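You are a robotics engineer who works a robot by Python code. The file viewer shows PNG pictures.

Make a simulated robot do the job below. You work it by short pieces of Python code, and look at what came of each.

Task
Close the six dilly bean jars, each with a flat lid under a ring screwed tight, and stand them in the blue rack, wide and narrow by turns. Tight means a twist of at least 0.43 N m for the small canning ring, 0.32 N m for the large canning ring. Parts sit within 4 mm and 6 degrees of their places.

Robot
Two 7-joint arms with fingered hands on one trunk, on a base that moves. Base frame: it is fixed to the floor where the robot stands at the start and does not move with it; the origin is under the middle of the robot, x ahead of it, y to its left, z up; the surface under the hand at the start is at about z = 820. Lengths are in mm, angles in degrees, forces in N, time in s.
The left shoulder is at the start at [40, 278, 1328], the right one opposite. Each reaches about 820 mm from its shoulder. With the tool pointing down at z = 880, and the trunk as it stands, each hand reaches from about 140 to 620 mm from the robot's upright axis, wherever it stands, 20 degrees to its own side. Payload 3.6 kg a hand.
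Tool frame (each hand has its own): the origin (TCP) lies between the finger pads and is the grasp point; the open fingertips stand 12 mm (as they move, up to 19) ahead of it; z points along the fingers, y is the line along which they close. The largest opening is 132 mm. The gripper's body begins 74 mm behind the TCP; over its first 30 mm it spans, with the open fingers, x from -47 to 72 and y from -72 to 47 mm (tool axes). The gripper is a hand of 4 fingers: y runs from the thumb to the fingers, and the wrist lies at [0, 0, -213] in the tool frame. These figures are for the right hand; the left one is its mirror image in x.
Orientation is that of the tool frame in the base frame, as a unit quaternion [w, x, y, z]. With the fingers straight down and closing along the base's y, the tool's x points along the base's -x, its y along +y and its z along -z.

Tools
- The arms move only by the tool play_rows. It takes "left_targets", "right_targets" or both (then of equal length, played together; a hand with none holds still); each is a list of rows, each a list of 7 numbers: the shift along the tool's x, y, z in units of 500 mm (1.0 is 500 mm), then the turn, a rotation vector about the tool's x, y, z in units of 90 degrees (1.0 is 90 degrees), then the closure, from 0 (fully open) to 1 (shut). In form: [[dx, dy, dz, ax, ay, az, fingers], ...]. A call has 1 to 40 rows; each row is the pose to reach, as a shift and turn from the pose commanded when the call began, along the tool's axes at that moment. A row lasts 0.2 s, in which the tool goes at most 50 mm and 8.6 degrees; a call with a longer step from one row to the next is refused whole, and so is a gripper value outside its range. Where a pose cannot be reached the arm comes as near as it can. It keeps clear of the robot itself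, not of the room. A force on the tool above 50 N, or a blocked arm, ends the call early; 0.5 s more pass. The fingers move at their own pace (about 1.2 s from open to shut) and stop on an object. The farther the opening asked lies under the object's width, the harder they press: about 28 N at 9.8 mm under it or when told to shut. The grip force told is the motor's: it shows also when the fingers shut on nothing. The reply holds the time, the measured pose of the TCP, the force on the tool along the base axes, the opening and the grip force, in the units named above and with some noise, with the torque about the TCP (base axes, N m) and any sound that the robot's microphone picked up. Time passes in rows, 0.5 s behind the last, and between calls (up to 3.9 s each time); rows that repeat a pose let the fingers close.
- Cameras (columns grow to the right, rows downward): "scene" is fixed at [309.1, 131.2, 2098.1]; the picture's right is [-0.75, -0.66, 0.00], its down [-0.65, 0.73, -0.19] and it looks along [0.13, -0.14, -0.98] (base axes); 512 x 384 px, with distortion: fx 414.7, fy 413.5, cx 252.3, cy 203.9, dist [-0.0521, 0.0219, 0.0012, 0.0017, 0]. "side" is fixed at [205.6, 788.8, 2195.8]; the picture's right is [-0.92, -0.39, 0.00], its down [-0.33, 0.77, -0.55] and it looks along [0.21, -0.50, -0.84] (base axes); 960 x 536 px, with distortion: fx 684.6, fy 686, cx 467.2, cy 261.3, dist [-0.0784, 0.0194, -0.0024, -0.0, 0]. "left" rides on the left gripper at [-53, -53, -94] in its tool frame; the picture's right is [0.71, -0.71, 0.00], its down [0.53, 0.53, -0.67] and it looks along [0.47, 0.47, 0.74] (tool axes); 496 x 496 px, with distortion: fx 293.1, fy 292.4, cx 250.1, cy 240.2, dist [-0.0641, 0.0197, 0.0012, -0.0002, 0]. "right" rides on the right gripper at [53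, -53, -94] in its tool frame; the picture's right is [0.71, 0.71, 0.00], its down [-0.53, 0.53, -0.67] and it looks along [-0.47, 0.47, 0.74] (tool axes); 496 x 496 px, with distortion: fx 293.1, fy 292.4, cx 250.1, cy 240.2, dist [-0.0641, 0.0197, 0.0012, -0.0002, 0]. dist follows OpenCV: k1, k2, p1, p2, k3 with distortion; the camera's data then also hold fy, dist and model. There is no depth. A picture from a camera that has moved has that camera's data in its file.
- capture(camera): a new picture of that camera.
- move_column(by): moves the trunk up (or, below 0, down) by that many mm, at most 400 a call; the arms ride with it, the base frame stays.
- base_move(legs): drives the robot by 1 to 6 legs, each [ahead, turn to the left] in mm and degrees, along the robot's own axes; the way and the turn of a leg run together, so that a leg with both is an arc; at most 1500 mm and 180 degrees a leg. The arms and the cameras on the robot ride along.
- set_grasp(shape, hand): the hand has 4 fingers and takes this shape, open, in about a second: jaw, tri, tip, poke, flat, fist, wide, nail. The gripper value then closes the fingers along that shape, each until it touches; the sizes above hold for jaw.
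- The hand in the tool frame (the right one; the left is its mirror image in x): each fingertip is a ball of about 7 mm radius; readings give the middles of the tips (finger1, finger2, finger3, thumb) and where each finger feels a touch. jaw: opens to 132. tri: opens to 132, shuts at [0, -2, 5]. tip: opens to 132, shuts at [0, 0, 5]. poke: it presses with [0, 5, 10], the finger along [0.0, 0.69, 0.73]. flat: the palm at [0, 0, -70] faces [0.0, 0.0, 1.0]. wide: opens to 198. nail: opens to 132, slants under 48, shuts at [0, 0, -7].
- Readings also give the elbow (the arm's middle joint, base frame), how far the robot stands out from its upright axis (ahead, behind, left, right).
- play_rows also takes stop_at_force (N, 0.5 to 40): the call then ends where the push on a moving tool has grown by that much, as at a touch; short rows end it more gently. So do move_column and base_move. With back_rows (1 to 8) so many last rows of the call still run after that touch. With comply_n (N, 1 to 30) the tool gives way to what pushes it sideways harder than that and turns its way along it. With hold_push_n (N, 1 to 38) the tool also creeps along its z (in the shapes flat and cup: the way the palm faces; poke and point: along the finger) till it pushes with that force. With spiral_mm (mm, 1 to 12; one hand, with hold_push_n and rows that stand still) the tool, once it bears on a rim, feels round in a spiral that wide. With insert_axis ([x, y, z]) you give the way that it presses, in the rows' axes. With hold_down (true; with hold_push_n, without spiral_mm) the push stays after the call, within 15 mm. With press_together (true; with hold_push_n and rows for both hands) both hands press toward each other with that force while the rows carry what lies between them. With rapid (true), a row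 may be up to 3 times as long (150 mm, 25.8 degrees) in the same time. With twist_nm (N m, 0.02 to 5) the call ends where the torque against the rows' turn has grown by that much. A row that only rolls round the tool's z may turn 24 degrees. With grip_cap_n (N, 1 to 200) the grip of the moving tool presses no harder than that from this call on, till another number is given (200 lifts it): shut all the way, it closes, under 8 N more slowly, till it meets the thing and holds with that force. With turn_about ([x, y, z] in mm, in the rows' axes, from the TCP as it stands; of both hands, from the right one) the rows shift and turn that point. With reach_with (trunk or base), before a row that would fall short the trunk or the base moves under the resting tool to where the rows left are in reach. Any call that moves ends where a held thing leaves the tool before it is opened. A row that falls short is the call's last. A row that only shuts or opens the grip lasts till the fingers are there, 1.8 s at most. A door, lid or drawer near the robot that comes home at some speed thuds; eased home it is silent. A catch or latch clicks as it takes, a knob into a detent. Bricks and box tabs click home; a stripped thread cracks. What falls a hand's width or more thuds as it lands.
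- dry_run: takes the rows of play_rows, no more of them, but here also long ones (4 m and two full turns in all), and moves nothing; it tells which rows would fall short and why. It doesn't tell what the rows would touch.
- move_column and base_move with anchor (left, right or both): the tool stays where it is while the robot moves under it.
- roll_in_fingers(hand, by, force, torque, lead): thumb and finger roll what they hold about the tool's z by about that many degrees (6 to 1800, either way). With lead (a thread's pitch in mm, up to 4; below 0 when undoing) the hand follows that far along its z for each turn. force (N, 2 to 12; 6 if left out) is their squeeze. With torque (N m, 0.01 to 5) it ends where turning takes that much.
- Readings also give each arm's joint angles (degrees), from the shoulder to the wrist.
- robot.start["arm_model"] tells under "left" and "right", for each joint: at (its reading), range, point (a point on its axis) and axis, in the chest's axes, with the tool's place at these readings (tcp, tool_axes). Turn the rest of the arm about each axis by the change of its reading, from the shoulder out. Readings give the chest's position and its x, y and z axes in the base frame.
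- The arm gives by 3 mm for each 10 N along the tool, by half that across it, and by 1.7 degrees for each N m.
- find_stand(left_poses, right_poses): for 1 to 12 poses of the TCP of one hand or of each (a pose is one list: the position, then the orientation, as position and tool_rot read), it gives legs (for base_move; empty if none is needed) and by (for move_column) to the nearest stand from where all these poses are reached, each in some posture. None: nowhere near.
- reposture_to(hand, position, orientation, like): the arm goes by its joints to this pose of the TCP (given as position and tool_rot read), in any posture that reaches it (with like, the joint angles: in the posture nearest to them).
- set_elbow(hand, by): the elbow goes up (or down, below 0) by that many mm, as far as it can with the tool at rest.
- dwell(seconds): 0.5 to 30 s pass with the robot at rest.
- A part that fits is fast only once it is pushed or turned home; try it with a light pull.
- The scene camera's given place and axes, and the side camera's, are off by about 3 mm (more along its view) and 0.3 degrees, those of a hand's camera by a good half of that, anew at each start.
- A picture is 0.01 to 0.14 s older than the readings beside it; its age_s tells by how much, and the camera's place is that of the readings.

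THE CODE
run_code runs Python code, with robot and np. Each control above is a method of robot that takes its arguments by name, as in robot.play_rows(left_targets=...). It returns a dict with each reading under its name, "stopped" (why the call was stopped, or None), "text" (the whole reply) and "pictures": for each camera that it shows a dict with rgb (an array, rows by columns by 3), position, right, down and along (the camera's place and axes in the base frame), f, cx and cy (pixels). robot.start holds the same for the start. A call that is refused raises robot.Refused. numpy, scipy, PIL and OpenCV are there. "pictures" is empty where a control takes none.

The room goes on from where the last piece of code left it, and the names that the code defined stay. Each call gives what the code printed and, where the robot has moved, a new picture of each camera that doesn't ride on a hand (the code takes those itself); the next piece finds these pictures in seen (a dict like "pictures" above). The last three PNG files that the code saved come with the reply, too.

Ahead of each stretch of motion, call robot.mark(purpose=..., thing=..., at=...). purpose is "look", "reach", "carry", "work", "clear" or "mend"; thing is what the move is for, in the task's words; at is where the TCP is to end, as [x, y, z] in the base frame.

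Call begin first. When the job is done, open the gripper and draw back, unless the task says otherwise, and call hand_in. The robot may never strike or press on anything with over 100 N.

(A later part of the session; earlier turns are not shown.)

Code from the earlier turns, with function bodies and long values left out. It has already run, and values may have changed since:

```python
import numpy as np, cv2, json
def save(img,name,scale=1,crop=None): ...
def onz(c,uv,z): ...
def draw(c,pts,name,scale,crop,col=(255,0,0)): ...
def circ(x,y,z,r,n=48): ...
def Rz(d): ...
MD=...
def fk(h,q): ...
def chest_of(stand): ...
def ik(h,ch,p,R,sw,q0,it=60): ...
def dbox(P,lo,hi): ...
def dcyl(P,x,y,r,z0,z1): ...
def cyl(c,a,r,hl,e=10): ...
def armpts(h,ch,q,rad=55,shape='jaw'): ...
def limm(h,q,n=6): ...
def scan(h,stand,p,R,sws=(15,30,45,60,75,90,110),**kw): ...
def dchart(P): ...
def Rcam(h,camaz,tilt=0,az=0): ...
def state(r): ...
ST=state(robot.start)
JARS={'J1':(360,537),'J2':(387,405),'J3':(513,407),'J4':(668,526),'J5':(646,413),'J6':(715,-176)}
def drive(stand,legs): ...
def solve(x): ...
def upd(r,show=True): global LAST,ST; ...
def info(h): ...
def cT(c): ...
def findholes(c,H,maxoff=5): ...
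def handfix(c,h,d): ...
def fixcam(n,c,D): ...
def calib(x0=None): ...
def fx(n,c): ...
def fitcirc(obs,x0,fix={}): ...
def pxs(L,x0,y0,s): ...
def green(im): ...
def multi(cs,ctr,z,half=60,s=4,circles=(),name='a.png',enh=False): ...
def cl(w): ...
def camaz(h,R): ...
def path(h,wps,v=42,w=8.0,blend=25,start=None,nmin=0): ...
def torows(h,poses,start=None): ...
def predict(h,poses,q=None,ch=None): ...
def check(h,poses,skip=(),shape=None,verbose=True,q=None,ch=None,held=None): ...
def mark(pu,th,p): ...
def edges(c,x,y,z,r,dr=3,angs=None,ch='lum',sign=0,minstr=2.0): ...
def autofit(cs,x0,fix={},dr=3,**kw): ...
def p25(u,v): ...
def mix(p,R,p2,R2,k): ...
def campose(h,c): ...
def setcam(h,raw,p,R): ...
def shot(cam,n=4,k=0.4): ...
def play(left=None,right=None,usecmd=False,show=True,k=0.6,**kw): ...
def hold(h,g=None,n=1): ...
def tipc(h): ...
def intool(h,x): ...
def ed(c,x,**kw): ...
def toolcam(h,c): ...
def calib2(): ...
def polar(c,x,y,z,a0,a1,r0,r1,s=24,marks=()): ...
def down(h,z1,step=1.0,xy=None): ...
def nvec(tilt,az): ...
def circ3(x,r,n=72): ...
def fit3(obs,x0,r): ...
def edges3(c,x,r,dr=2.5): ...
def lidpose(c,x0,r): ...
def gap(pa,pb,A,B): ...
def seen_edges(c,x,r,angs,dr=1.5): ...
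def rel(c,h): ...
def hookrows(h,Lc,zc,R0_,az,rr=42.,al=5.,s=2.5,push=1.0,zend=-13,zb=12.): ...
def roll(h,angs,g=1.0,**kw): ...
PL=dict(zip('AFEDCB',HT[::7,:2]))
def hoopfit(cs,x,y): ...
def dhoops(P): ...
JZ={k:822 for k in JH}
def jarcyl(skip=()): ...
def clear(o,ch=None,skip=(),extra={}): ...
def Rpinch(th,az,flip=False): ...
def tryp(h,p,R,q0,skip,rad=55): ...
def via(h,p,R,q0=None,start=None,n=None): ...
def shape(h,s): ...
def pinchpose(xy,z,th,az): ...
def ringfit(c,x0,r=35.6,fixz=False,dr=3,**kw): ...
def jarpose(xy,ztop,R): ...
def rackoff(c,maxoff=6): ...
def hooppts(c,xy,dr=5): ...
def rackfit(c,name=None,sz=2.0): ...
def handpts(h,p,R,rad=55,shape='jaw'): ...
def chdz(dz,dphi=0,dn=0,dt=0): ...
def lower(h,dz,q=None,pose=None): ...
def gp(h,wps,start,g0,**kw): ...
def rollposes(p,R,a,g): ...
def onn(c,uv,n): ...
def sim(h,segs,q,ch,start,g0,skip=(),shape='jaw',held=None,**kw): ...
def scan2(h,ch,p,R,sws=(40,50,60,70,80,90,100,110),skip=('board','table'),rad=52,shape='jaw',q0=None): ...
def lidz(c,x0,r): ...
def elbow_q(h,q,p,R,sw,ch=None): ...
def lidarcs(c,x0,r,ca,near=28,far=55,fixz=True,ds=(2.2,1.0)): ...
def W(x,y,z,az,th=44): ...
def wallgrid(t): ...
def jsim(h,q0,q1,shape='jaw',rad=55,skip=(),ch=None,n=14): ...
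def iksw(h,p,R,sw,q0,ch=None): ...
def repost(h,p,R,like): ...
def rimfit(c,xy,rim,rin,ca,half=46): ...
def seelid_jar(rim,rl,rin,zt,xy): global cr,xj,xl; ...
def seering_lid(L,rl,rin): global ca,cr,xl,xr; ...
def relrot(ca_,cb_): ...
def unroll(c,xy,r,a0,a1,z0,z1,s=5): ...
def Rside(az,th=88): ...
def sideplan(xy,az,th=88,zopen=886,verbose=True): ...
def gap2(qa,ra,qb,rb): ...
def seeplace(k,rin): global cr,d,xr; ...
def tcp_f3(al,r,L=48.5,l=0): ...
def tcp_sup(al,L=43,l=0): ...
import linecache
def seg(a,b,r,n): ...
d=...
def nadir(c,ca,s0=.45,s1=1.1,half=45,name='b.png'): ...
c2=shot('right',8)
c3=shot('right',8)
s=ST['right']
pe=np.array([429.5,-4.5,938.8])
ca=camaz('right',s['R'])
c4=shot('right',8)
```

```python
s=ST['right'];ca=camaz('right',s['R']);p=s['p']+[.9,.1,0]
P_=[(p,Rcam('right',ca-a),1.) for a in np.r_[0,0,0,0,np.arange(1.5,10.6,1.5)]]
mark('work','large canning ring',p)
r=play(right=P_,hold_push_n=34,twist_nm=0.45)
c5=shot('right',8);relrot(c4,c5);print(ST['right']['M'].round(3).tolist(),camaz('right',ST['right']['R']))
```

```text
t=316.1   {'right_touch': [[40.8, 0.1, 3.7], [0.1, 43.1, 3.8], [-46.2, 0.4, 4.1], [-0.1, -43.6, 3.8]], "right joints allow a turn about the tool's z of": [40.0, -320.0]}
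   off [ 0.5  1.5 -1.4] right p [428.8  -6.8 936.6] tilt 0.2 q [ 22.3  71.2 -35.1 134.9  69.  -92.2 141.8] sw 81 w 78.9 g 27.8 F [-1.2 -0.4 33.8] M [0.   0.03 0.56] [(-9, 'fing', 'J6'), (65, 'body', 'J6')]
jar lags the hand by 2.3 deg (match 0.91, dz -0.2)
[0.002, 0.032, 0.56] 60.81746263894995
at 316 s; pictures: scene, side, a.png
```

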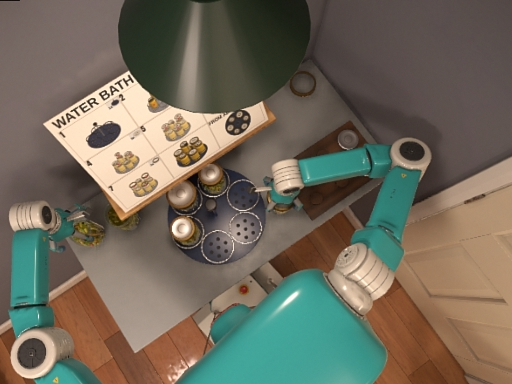

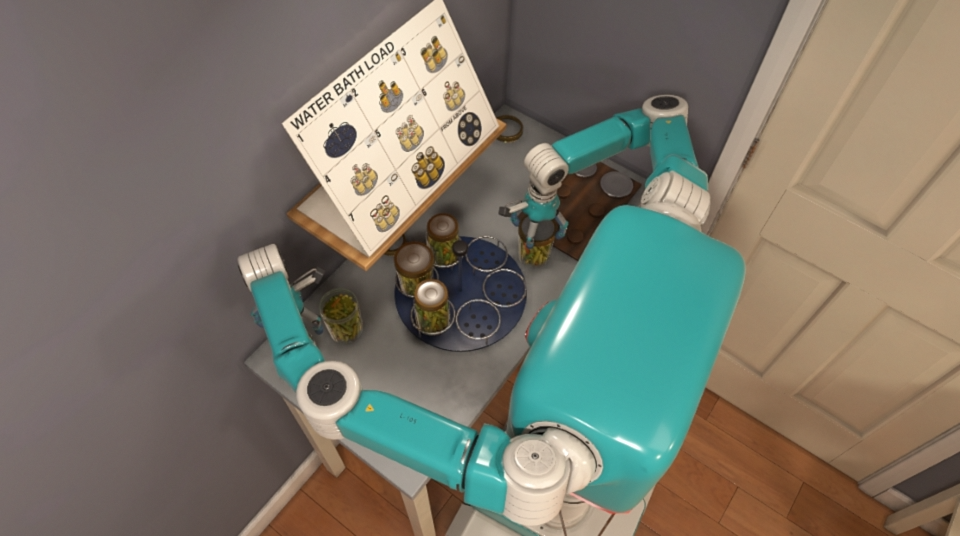

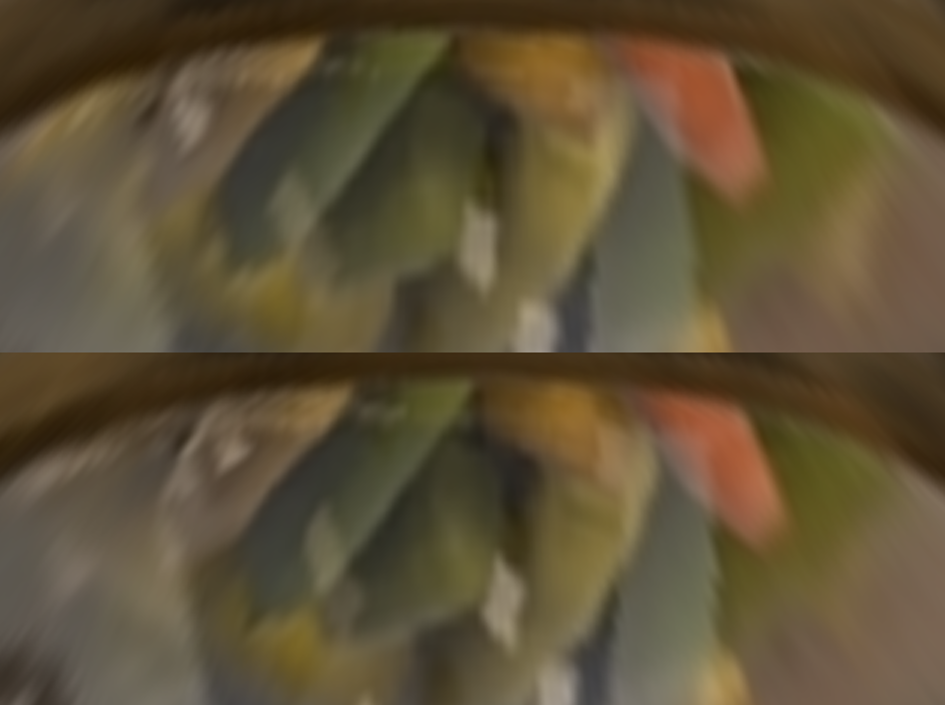

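```python
r=roll('right',[-1,-1.5,-1.5,-1.5,-1.5],hold_push_n=1)
s=ST['right'];p=s['p'];ca=camaz('right',s['R']);RC=Rcam('right',120);off=np.array([-2.5,0,0])
tC=np.r_[PL['C'],988]-RC@off
T4=path('right',[(p+[0,0,30],Rcam('right',ca+6),None),(p+[8,8,54],Rcam('right',ca+18),None),(tC+[-4,-4,4],Rcam('right',116),None),(tC,RC,None)],v=26,blend=8)
B=check('right',[(a,b,cl(80)) for a,b,c in T4],skip=('J6','table'),held=(44,-117,0));print(np.array([t[0] for t in T4]).round())
```

```text
t=317.2 None | turned -0.2 {'left_mean force': [0.05, -0.26, 0.11], 'right_mean force': [0.42, 1.41, 2.75]}
right p [429.1  -7.1 937.4] tilt 0.4 q [ 22.3  71.5 -34.8 135.4  69.3 -92.3 142.1] sw 81 w 79.2 g 28.2 F [-0.8  0.9  1.2] M [-0.02 -0.03  0.05] [(-8, 'fing', 'J6'), (67, 'body', 'J6')]
right 10 rows; end q [  47.8   56.5  -44.8  120.    75.4 -101.5   88.3] sw 73 lim 7 err 0.000 [(7, ('held', 'hoops'), 9), (9, ('held', 'board'), 0), (16, ('held', 'J3'), 9), (24, ('fing', 'knob'), 9), (25, ('body', 'shelf'), 9)]
[[429.  -7. 948.]
 [430.  -6. 969.]
 [435.  -1. 984.]
 [444.   9. 991.]
 [456.  23. 992.]
 [469.  38. 992.]
 [482.  53. 992.]
 [494.  68. 992.]
 [503.  77. 990.]
 [506.  81. 988.]]
at 317 s; pictures: scene, side
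```

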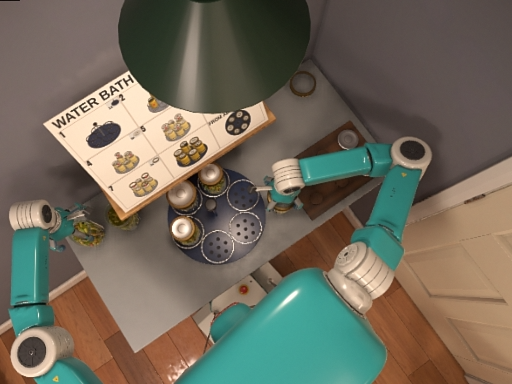

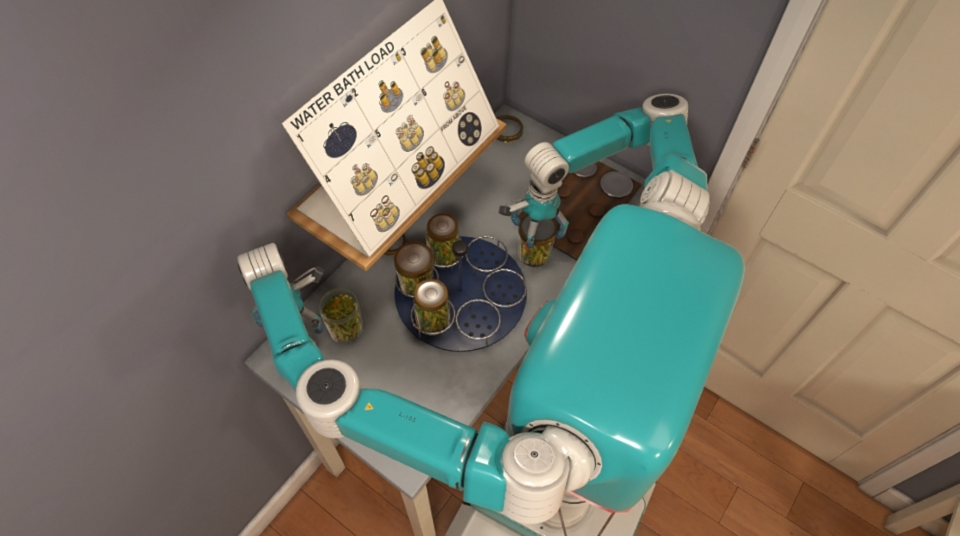

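```python
mark('carry','dilly bean jar',np.r_[tC[:2],945])
play(right=T4)
seeplace('C',35.6);s=ST['right'];print('by tips',(s['p']+s['R']@off)[:2]-d[:2]-PL['C'],d,tipc('right'),LAST.get('right_touch'))
```

```text
t=319.7   {'right_touch': [[41.3, -0.1, 4.6], [-0.1, 43.5, 4.8], [-46.1, 0.2, 5.0], [-0.2, -43.8, 3.2]], "right joints allow a turn about the tool's z of": [80.0, -260.0]}
   off [ 0.1 -0.8 -1.5] right p [505.9  80.2 987.1] tilt 0.4 q [ 50.1  57.8 -47.3 120.2  77.4 -99.9  89.1] sw 75 w 79.2 g 28.1 F [-0.6  0.  -7.4] M [0.03 0.02 0.03] [(25, 'fing', 'knob'), (25, 'body', 'shelf')]
ring [503.3  80.9 993.8  35.6] [60] 0.2 [-0.4 -2.2 -6.9]
rack seen off by [ 1.2  0.3 -0.6] holes 0 hoops {'A': 5, 'D': 11, 'C': 18, 'B': 4} med 0.15
ring off place [-3.1  2.3] tcp off [-0.9  2.2] [-0.007, -0.003, -1.0]
by tips [-1.5 -0.3] [ 1.2  0.3 -0.6] [-3.1 -0.  46.9  5. ] [[41.3, -0.1, 4.6], [-0.1, 43.5, 4.8], [-46.1, 0.2, 5.0], [-0.2, -43.8, 3.2]]
at 320 s; pictures: scene, side, a.png
```

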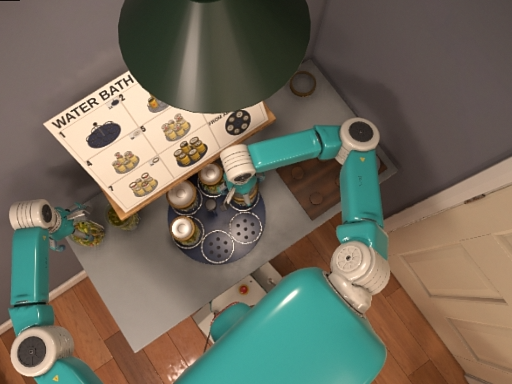

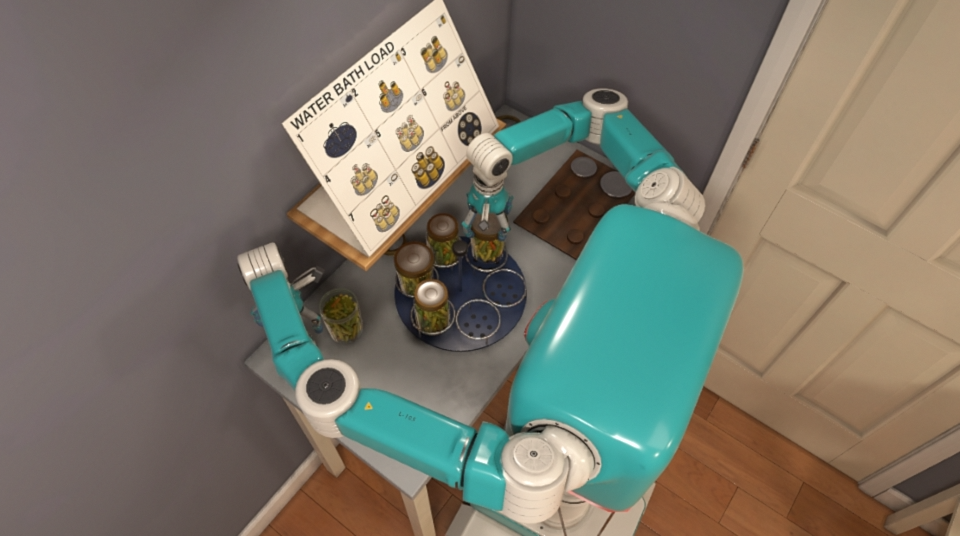

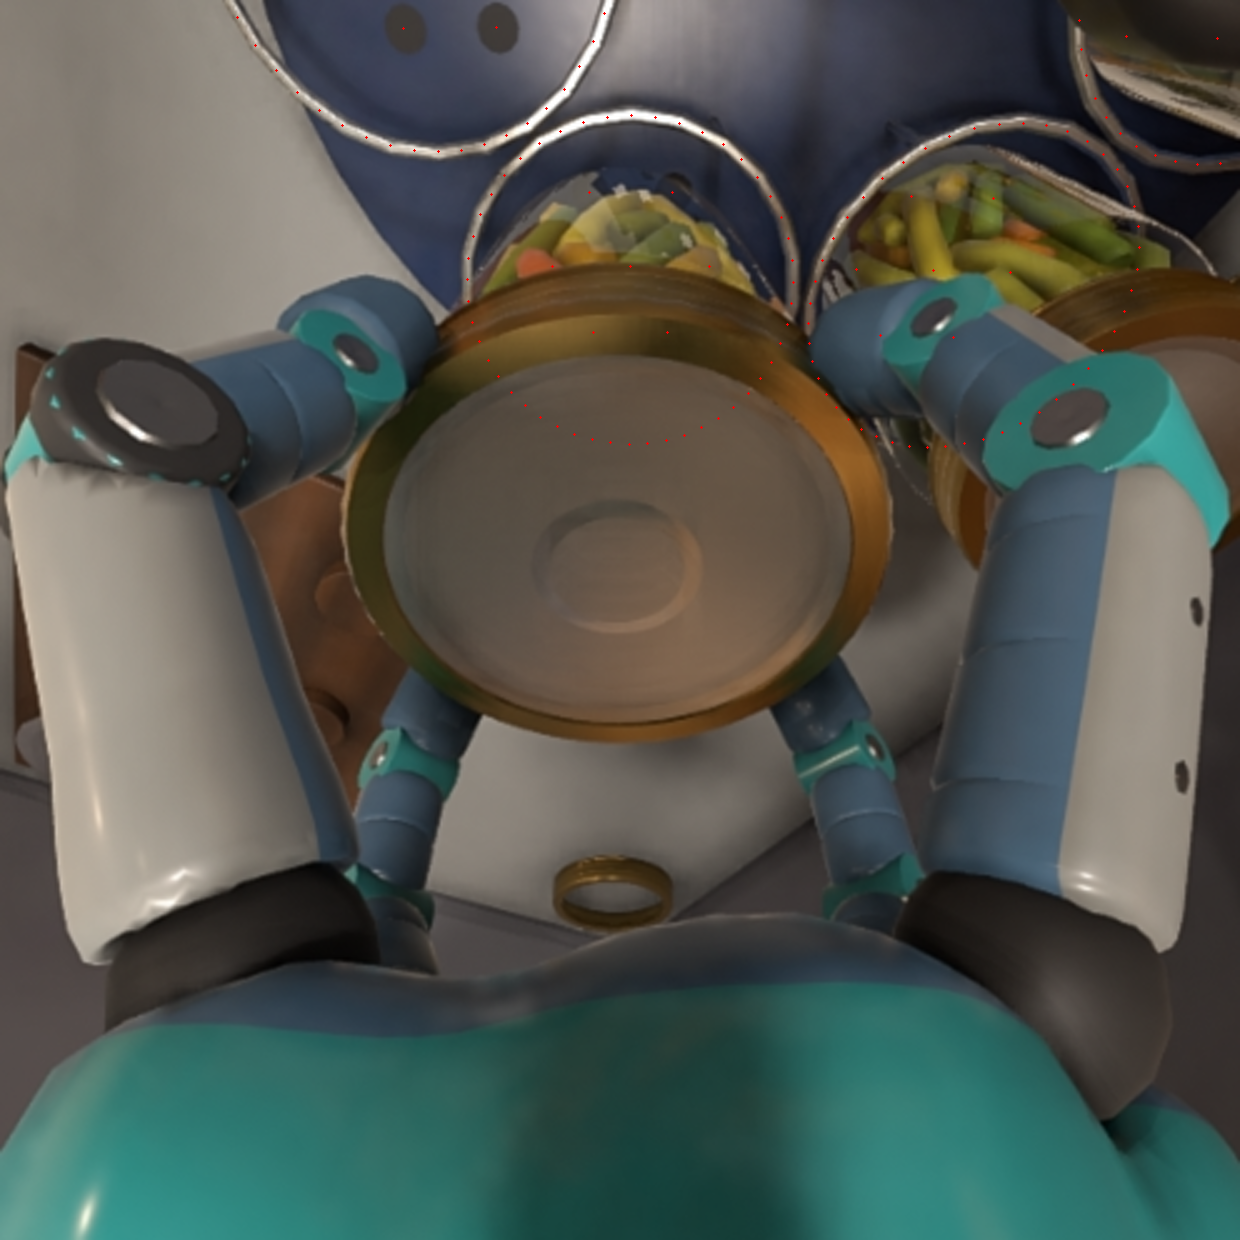

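```python
s=ST['right'];xy=s['p'][:2]+[1.4,.3]
rows=[(np.r_[xy,z],RC,1.) for z in np.r_[np.arange(s['p'][2]-4,952,-5),np.arange(950,938,-1.3)]]
play(right=rows,stop_at_force=6)
seeplace('C',37.0);s=ST['right'];print('by tips',(s['p']+s['R']@off)[:2]-d[:2]-PL['C'],d)
```

```text
t=323.4 STOP: stopped in row 16 (right hand): the force on the tool changed by as much as was asked; the commanded pose now lies on the row's line, as far along as the tool got {'right_touch': [[40.6, 0.1, 5.3], [0.2, 42.5, 5.9], [-46.1, 0.0, 4.4], [-0.3, -43.7, 3.4]], "right joints allow a turn about the tool's z of": [90.0, -260.0], 'stopped in row 16 (right hand)': "the force on the tool changed by as much as was asked; the commanded pose now lies on the row's line, as far along as the tool got"}
   off [-0.9  0.4  7. ] right p [506.1  81.4 945.3] tilt 0.2 q [ 46.3  56.2 -50.4 118.3  71.  -95.7  87.3] sw 76 w 79.2 g 27.9 F [-0.3 -0.7 -3.1] M [0.   0.03 0.  ] [(25, 'wrist', 'shelf'), (25, 'fing', 'J3')]
ring [505.5  78.9 949.1  37. ] [60] 0.2 [-2.4 -0.2 -3.6]
rack seen off by [0.3 0.5 0.6] holes 0 hoops {'D': 11, 'C': 19, 'B': 5} med 0.14
ring off place [0.  0.1] tcp off [0.9 2.4] [0.002, 0.001, -1.0]
by tips [ 0.2 -0. ] [0.3 0.5 0.6]
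at 323 s; pictures: scene, side, a.png
```

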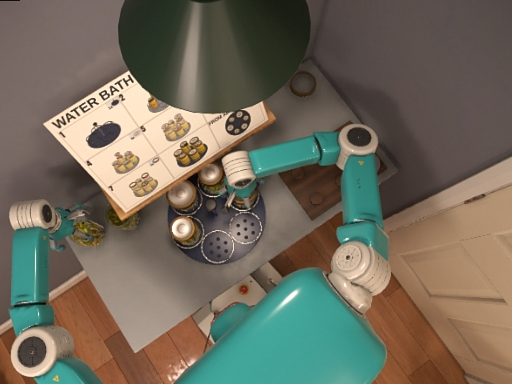

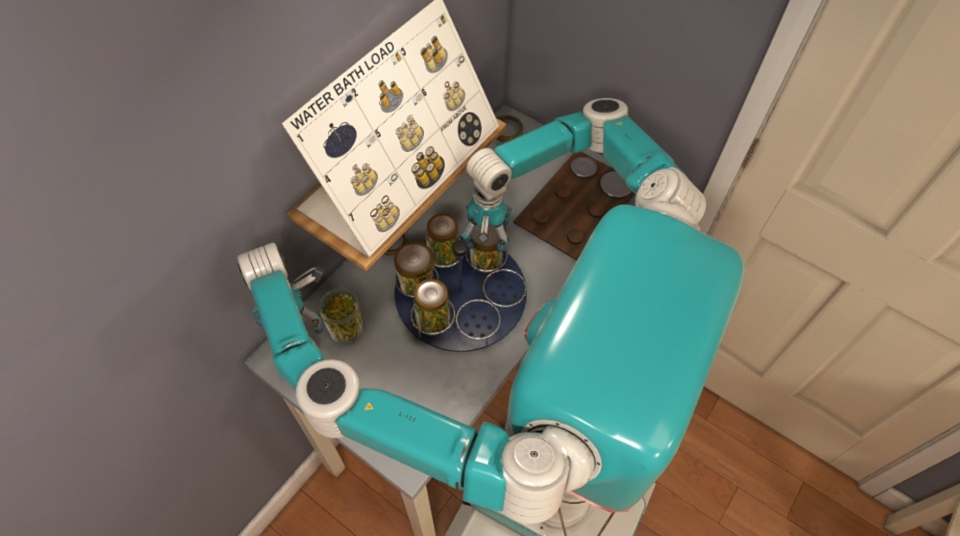

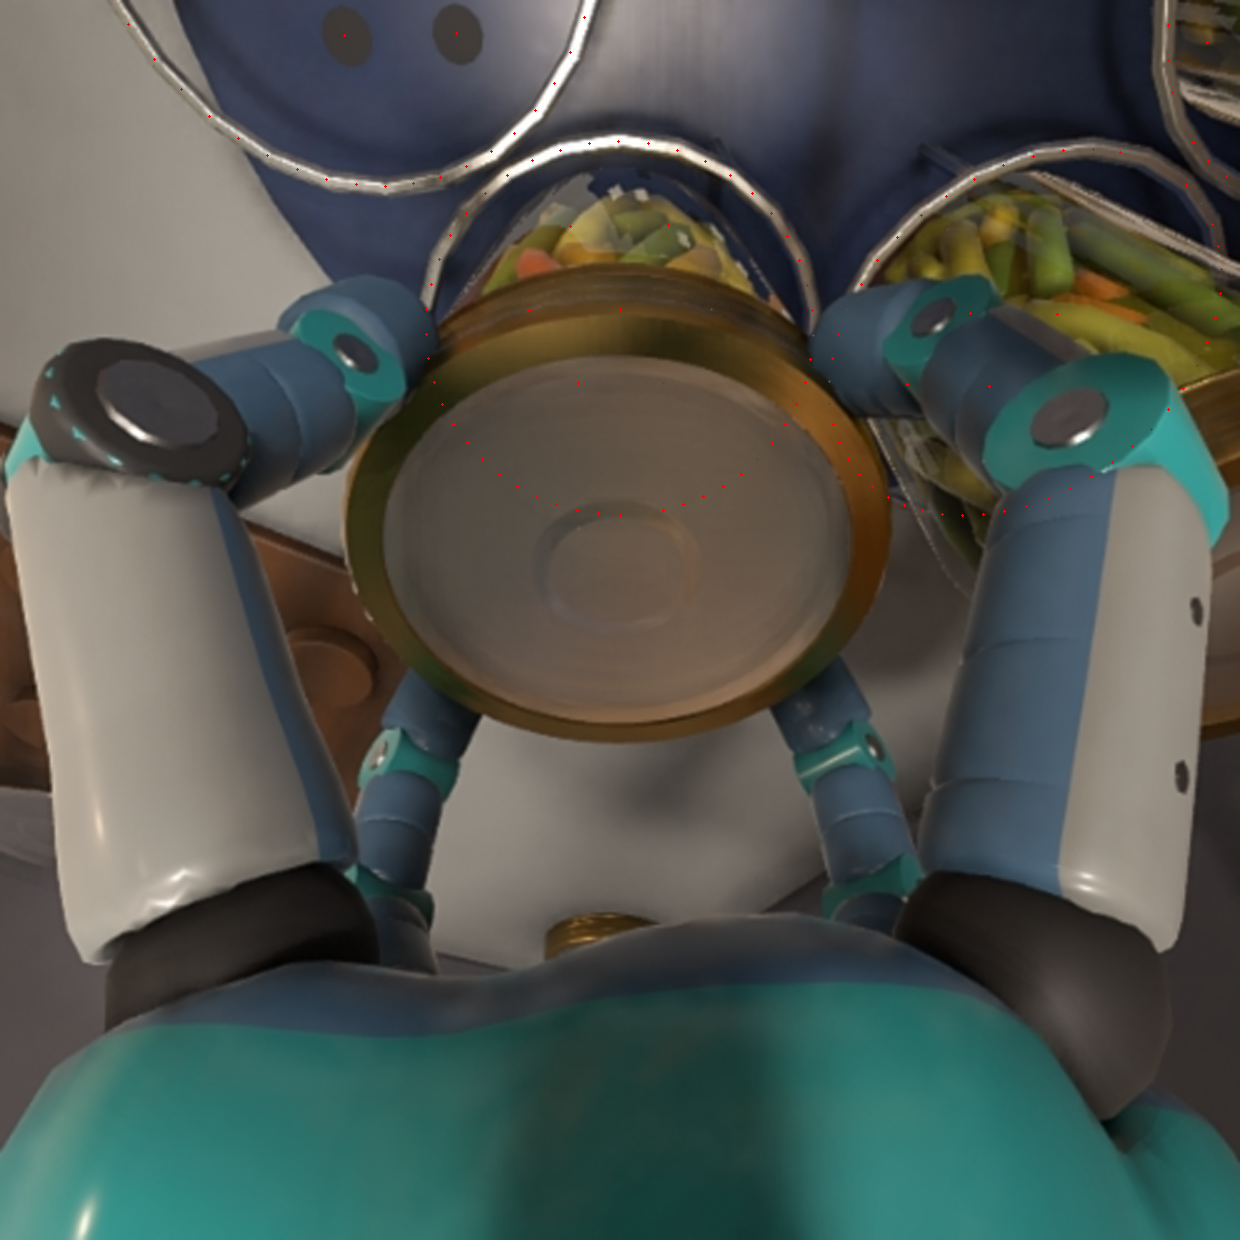

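```python
JARS['J6']=tuple(PL['C']);JZ['J6']=830
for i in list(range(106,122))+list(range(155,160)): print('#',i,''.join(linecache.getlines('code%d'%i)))
cL=shot('left',8);x4=rimfit(cL,[668,526],944.5,28.5,camaz('left',ST['left']['R']))
draw(cL,np.vstack([circ(*x4),circ(x4[0],x4[1],944.5,33)]),'a.png',2,(0,0,496,496))
```

```text
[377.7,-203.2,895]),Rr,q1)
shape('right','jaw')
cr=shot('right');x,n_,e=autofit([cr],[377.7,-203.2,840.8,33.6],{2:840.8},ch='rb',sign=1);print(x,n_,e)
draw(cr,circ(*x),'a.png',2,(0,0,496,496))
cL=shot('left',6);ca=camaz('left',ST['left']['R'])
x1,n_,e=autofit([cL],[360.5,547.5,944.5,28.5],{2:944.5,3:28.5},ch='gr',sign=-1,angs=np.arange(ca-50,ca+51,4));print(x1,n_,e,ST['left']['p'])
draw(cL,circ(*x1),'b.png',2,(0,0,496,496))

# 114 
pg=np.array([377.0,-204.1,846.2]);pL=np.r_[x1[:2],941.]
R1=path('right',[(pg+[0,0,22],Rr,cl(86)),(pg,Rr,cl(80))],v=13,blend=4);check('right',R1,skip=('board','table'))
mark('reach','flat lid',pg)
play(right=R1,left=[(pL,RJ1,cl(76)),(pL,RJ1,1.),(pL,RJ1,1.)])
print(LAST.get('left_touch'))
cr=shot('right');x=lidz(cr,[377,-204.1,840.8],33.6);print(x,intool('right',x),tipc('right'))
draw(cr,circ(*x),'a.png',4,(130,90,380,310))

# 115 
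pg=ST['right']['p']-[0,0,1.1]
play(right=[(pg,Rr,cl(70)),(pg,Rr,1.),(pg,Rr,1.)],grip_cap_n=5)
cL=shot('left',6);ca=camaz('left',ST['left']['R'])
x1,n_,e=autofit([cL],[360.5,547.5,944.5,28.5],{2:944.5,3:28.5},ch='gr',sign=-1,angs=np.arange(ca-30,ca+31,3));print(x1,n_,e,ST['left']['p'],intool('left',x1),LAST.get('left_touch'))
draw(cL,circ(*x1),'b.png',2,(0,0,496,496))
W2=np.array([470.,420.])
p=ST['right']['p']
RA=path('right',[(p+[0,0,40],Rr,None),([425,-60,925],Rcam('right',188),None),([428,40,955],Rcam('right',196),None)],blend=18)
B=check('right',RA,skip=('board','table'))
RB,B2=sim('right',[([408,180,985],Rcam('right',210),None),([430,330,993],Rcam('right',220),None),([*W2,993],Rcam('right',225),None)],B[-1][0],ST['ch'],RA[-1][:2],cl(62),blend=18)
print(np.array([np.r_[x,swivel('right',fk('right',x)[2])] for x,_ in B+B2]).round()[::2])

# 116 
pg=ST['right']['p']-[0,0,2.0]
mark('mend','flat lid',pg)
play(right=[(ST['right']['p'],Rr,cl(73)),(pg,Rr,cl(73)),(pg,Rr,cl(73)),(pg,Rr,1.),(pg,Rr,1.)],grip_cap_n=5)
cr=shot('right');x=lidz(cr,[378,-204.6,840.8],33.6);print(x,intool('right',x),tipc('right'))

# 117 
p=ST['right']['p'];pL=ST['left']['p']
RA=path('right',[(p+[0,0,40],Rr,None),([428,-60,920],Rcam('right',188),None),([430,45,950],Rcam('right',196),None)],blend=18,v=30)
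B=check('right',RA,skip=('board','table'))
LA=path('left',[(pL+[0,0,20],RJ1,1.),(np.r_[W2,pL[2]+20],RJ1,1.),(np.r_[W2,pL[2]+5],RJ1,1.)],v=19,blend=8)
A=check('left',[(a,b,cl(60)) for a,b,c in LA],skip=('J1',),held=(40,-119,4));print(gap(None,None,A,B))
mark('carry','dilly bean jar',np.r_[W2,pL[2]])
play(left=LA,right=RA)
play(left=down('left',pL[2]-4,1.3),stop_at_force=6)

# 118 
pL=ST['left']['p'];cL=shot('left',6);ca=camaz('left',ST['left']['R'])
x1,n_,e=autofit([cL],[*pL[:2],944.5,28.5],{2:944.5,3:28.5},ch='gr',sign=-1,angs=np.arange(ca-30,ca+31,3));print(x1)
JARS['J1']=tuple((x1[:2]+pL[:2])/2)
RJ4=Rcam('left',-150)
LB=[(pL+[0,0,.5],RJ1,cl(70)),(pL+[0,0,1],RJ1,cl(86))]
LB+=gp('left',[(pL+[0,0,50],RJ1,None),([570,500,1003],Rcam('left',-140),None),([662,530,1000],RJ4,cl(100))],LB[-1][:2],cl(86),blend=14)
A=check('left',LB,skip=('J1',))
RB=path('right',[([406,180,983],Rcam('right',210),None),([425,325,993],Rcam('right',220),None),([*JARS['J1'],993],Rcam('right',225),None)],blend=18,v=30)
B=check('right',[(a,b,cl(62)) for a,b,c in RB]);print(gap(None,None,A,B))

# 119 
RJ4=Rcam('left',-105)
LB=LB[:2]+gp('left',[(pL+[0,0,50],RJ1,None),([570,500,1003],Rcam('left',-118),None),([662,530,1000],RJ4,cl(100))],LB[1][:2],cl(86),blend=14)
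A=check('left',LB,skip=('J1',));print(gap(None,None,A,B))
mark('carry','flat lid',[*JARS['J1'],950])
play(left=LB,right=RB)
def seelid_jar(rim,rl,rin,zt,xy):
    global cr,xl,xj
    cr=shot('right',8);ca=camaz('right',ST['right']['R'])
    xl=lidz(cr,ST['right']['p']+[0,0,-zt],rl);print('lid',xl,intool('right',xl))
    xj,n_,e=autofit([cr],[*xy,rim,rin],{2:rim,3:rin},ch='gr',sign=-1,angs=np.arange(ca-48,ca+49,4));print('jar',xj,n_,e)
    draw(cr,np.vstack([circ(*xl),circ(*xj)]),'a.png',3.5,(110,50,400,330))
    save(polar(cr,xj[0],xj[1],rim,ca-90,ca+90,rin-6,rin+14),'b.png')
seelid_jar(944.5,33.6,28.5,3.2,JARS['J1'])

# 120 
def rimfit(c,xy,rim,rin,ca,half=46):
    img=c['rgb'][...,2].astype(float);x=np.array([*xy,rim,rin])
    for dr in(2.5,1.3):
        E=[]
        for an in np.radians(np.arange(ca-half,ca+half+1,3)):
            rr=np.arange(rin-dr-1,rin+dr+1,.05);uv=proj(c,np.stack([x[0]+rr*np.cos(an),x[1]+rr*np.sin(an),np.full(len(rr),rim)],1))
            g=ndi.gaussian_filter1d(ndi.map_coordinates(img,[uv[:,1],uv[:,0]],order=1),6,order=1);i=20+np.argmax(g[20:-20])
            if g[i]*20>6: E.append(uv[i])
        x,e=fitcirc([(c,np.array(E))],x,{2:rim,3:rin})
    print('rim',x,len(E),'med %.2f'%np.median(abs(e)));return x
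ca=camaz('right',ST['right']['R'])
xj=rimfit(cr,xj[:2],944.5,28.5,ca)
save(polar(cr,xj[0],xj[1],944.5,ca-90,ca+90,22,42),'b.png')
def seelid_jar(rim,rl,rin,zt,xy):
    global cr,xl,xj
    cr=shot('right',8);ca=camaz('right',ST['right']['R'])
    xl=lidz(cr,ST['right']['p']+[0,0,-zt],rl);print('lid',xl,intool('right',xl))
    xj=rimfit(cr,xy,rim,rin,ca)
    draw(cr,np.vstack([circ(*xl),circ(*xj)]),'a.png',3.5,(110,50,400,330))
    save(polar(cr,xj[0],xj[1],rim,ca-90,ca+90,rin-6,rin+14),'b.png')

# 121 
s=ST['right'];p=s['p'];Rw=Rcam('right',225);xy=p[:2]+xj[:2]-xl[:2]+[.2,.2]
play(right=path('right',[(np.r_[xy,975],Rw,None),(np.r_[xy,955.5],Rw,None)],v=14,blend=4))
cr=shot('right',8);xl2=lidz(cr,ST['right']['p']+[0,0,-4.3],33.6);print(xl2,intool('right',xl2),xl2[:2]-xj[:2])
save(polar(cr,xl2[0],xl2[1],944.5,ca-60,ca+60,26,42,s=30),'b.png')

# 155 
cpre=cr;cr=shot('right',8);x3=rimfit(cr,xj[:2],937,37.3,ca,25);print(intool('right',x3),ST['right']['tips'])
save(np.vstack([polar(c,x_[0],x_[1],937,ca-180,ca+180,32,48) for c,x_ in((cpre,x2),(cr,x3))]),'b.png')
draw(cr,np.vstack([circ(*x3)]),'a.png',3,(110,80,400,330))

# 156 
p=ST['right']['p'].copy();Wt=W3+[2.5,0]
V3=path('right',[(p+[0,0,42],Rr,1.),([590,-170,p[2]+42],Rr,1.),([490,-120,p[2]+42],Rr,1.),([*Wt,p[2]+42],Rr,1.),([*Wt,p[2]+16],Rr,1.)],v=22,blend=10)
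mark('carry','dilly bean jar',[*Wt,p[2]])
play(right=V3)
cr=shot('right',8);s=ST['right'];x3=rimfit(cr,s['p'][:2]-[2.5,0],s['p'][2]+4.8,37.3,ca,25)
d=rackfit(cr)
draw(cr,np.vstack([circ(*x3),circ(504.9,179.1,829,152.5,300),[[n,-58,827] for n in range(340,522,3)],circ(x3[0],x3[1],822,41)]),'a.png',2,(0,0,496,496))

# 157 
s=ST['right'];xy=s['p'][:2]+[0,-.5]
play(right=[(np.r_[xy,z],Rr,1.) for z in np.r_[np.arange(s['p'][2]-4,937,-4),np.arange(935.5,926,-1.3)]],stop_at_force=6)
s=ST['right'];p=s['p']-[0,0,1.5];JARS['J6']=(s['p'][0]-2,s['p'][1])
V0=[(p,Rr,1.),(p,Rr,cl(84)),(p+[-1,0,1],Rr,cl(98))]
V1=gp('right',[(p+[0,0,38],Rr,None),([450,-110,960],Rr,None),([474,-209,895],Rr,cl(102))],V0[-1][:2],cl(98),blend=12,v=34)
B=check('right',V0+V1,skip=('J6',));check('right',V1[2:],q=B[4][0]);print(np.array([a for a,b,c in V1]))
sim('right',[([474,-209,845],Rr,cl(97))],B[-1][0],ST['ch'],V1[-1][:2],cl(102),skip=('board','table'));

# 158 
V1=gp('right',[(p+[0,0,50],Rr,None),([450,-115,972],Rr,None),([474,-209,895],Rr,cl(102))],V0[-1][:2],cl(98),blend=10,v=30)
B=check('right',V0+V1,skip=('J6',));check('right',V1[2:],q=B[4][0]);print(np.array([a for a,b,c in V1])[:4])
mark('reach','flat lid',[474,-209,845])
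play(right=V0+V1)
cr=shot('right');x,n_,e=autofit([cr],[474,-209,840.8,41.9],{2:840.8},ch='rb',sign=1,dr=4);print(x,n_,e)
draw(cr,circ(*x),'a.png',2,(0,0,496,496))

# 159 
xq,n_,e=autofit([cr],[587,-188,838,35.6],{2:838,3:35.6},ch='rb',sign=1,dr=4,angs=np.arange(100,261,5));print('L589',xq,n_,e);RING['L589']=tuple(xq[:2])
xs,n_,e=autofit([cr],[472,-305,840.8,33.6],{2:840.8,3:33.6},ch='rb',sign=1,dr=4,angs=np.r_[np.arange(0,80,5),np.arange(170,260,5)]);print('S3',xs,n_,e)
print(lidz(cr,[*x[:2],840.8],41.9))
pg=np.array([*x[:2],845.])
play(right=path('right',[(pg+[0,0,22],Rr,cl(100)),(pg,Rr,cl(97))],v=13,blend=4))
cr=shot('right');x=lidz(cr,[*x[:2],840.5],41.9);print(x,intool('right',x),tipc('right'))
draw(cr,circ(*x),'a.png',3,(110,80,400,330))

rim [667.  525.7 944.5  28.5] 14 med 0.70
at 323 s; pictures: a.png
```

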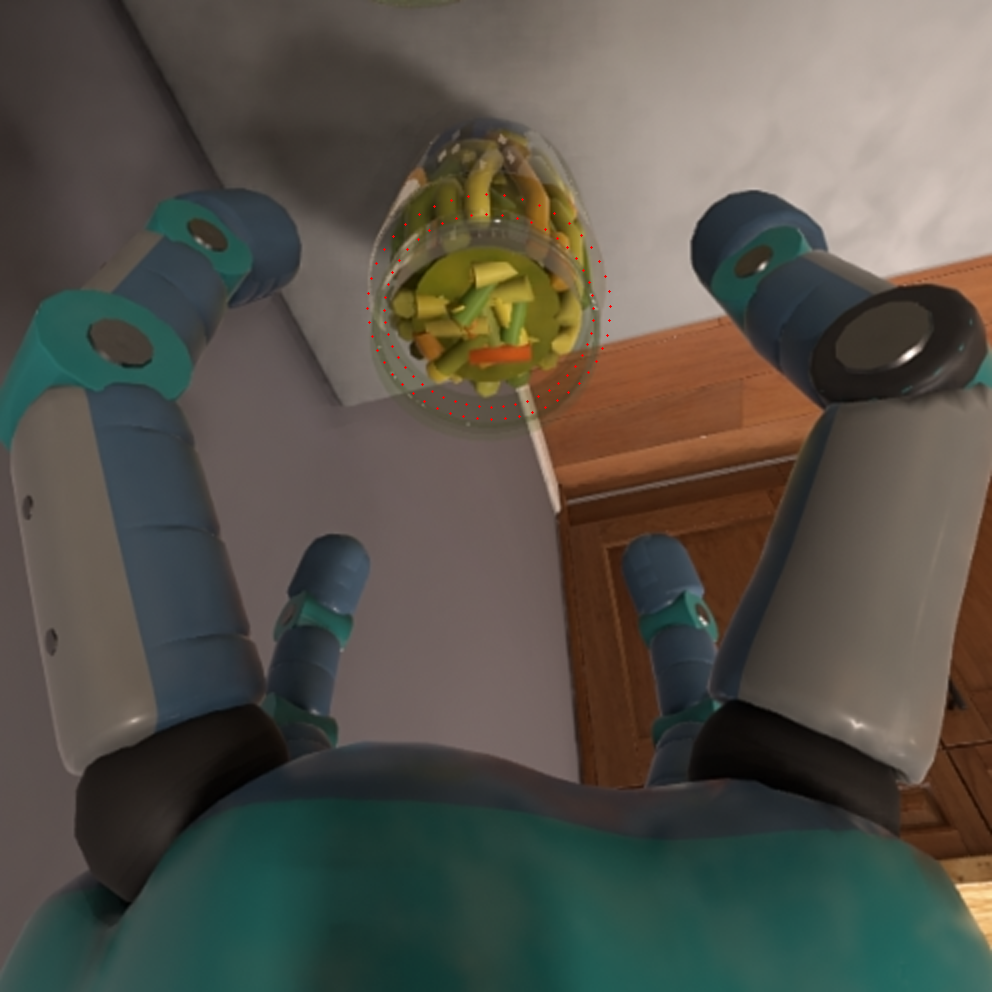

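```python
Wp=onz(cL,np.array([[490,220],[487,437],[490,246],[373,330],[600,330]])/2.-.25,944.5);print(Wp)
g4=(Wp[0]+Wp[1])[:2]/2;print(g4)
x4=rimfit(cL,g4,944.5,28.5,camaz('left',ST['left']['R']))
draw(cL,np.vstack([circ(*x4),circ(x4[0],x4[1],944.5,33)]),'a.png',5,(160,50,340,240))
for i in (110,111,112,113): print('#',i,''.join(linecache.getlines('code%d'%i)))
```

```text
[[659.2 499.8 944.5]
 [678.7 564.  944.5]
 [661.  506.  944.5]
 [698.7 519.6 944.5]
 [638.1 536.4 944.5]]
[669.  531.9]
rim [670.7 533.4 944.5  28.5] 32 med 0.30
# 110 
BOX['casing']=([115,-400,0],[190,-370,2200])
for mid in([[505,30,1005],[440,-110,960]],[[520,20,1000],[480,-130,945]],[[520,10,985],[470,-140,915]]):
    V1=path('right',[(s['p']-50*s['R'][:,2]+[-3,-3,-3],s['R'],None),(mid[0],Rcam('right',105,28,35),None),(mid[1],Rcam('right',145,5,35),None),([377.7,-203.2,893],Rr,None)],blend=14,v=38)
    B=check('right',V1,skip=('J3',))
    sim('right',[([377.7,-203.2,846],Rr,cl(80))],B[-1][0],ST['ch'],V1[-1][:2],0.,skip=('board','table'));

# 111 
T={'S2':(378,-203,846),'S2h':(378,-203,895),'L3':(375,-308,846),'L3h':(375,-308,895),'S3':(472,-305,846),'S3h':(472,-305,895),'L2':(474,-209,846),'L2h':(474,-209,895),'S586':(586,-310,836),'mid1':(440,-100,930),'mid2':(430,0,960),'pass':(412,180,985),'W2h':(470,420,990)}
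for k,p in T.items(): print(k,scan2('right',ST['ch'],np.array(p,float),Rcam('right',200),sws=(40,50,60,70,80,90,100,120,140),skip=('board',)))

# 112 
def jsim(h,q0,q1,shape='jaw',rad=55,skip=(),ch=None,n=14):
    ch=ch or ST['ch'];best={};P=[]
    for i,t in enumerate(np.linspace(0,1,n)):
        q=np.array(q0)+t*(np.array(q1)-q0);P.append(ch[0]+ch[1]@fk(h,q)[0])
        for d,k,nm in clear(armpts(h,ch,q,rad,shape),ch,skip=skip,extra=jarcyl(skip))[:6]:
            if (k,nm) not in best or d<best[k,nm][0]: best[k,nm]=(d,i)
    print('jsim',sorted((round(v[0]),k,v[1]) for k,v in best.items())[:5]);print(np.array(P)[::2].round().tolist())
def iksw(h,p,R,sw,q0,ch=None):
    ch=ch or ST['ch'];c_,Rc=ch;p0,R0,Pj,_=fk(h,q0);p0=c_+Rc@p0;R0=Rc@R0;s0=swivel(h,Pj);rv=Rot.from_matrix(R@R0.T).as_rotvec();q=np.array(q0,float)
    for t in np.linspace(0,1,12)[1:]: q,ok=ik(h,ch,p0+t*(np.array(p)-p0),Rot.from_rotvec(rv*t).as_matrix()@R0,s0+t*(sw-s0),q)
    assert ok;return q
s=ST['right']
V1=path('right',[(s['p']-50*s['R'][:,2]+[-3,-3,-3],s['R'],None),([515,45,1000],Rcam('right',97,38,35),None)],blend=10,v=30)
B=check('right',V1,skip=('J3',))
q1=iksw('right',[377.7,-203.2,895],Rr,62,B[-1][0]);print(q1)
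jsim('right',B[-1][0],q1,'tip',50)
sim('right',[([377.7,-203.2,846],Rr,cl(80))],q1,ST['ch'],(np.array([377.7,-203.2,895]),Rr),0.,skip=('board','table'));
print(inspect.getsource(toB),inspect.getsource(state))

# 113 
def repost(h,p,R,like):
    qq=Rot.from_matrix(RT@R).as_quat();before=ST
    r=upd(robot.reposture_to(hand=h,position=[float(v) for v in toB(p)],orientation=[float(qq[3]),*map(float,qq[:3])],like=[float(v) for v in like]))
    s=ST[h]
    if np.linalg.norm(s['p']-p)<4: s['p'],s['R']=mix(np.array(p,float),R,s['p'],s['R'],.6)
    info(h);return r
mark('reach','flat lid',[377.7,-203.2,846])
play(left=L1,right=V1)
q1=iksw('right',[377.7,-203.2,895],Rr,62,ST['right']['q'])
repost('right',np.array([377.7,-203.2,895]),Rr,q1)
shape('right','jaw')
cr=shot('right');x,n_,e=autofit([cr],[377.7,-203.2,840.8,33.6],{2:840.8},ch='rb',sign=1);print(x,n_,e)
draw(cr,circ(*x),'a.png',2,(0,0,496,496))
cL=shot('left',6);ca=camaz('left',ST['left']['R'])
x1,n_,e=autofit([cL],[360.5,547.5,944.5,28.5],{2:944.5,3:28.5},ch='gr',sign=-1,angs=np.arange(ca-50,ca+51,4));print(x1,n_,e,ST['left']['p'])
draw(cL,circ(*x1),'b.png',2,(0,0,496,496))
at 323 s; pictures: a.png
```

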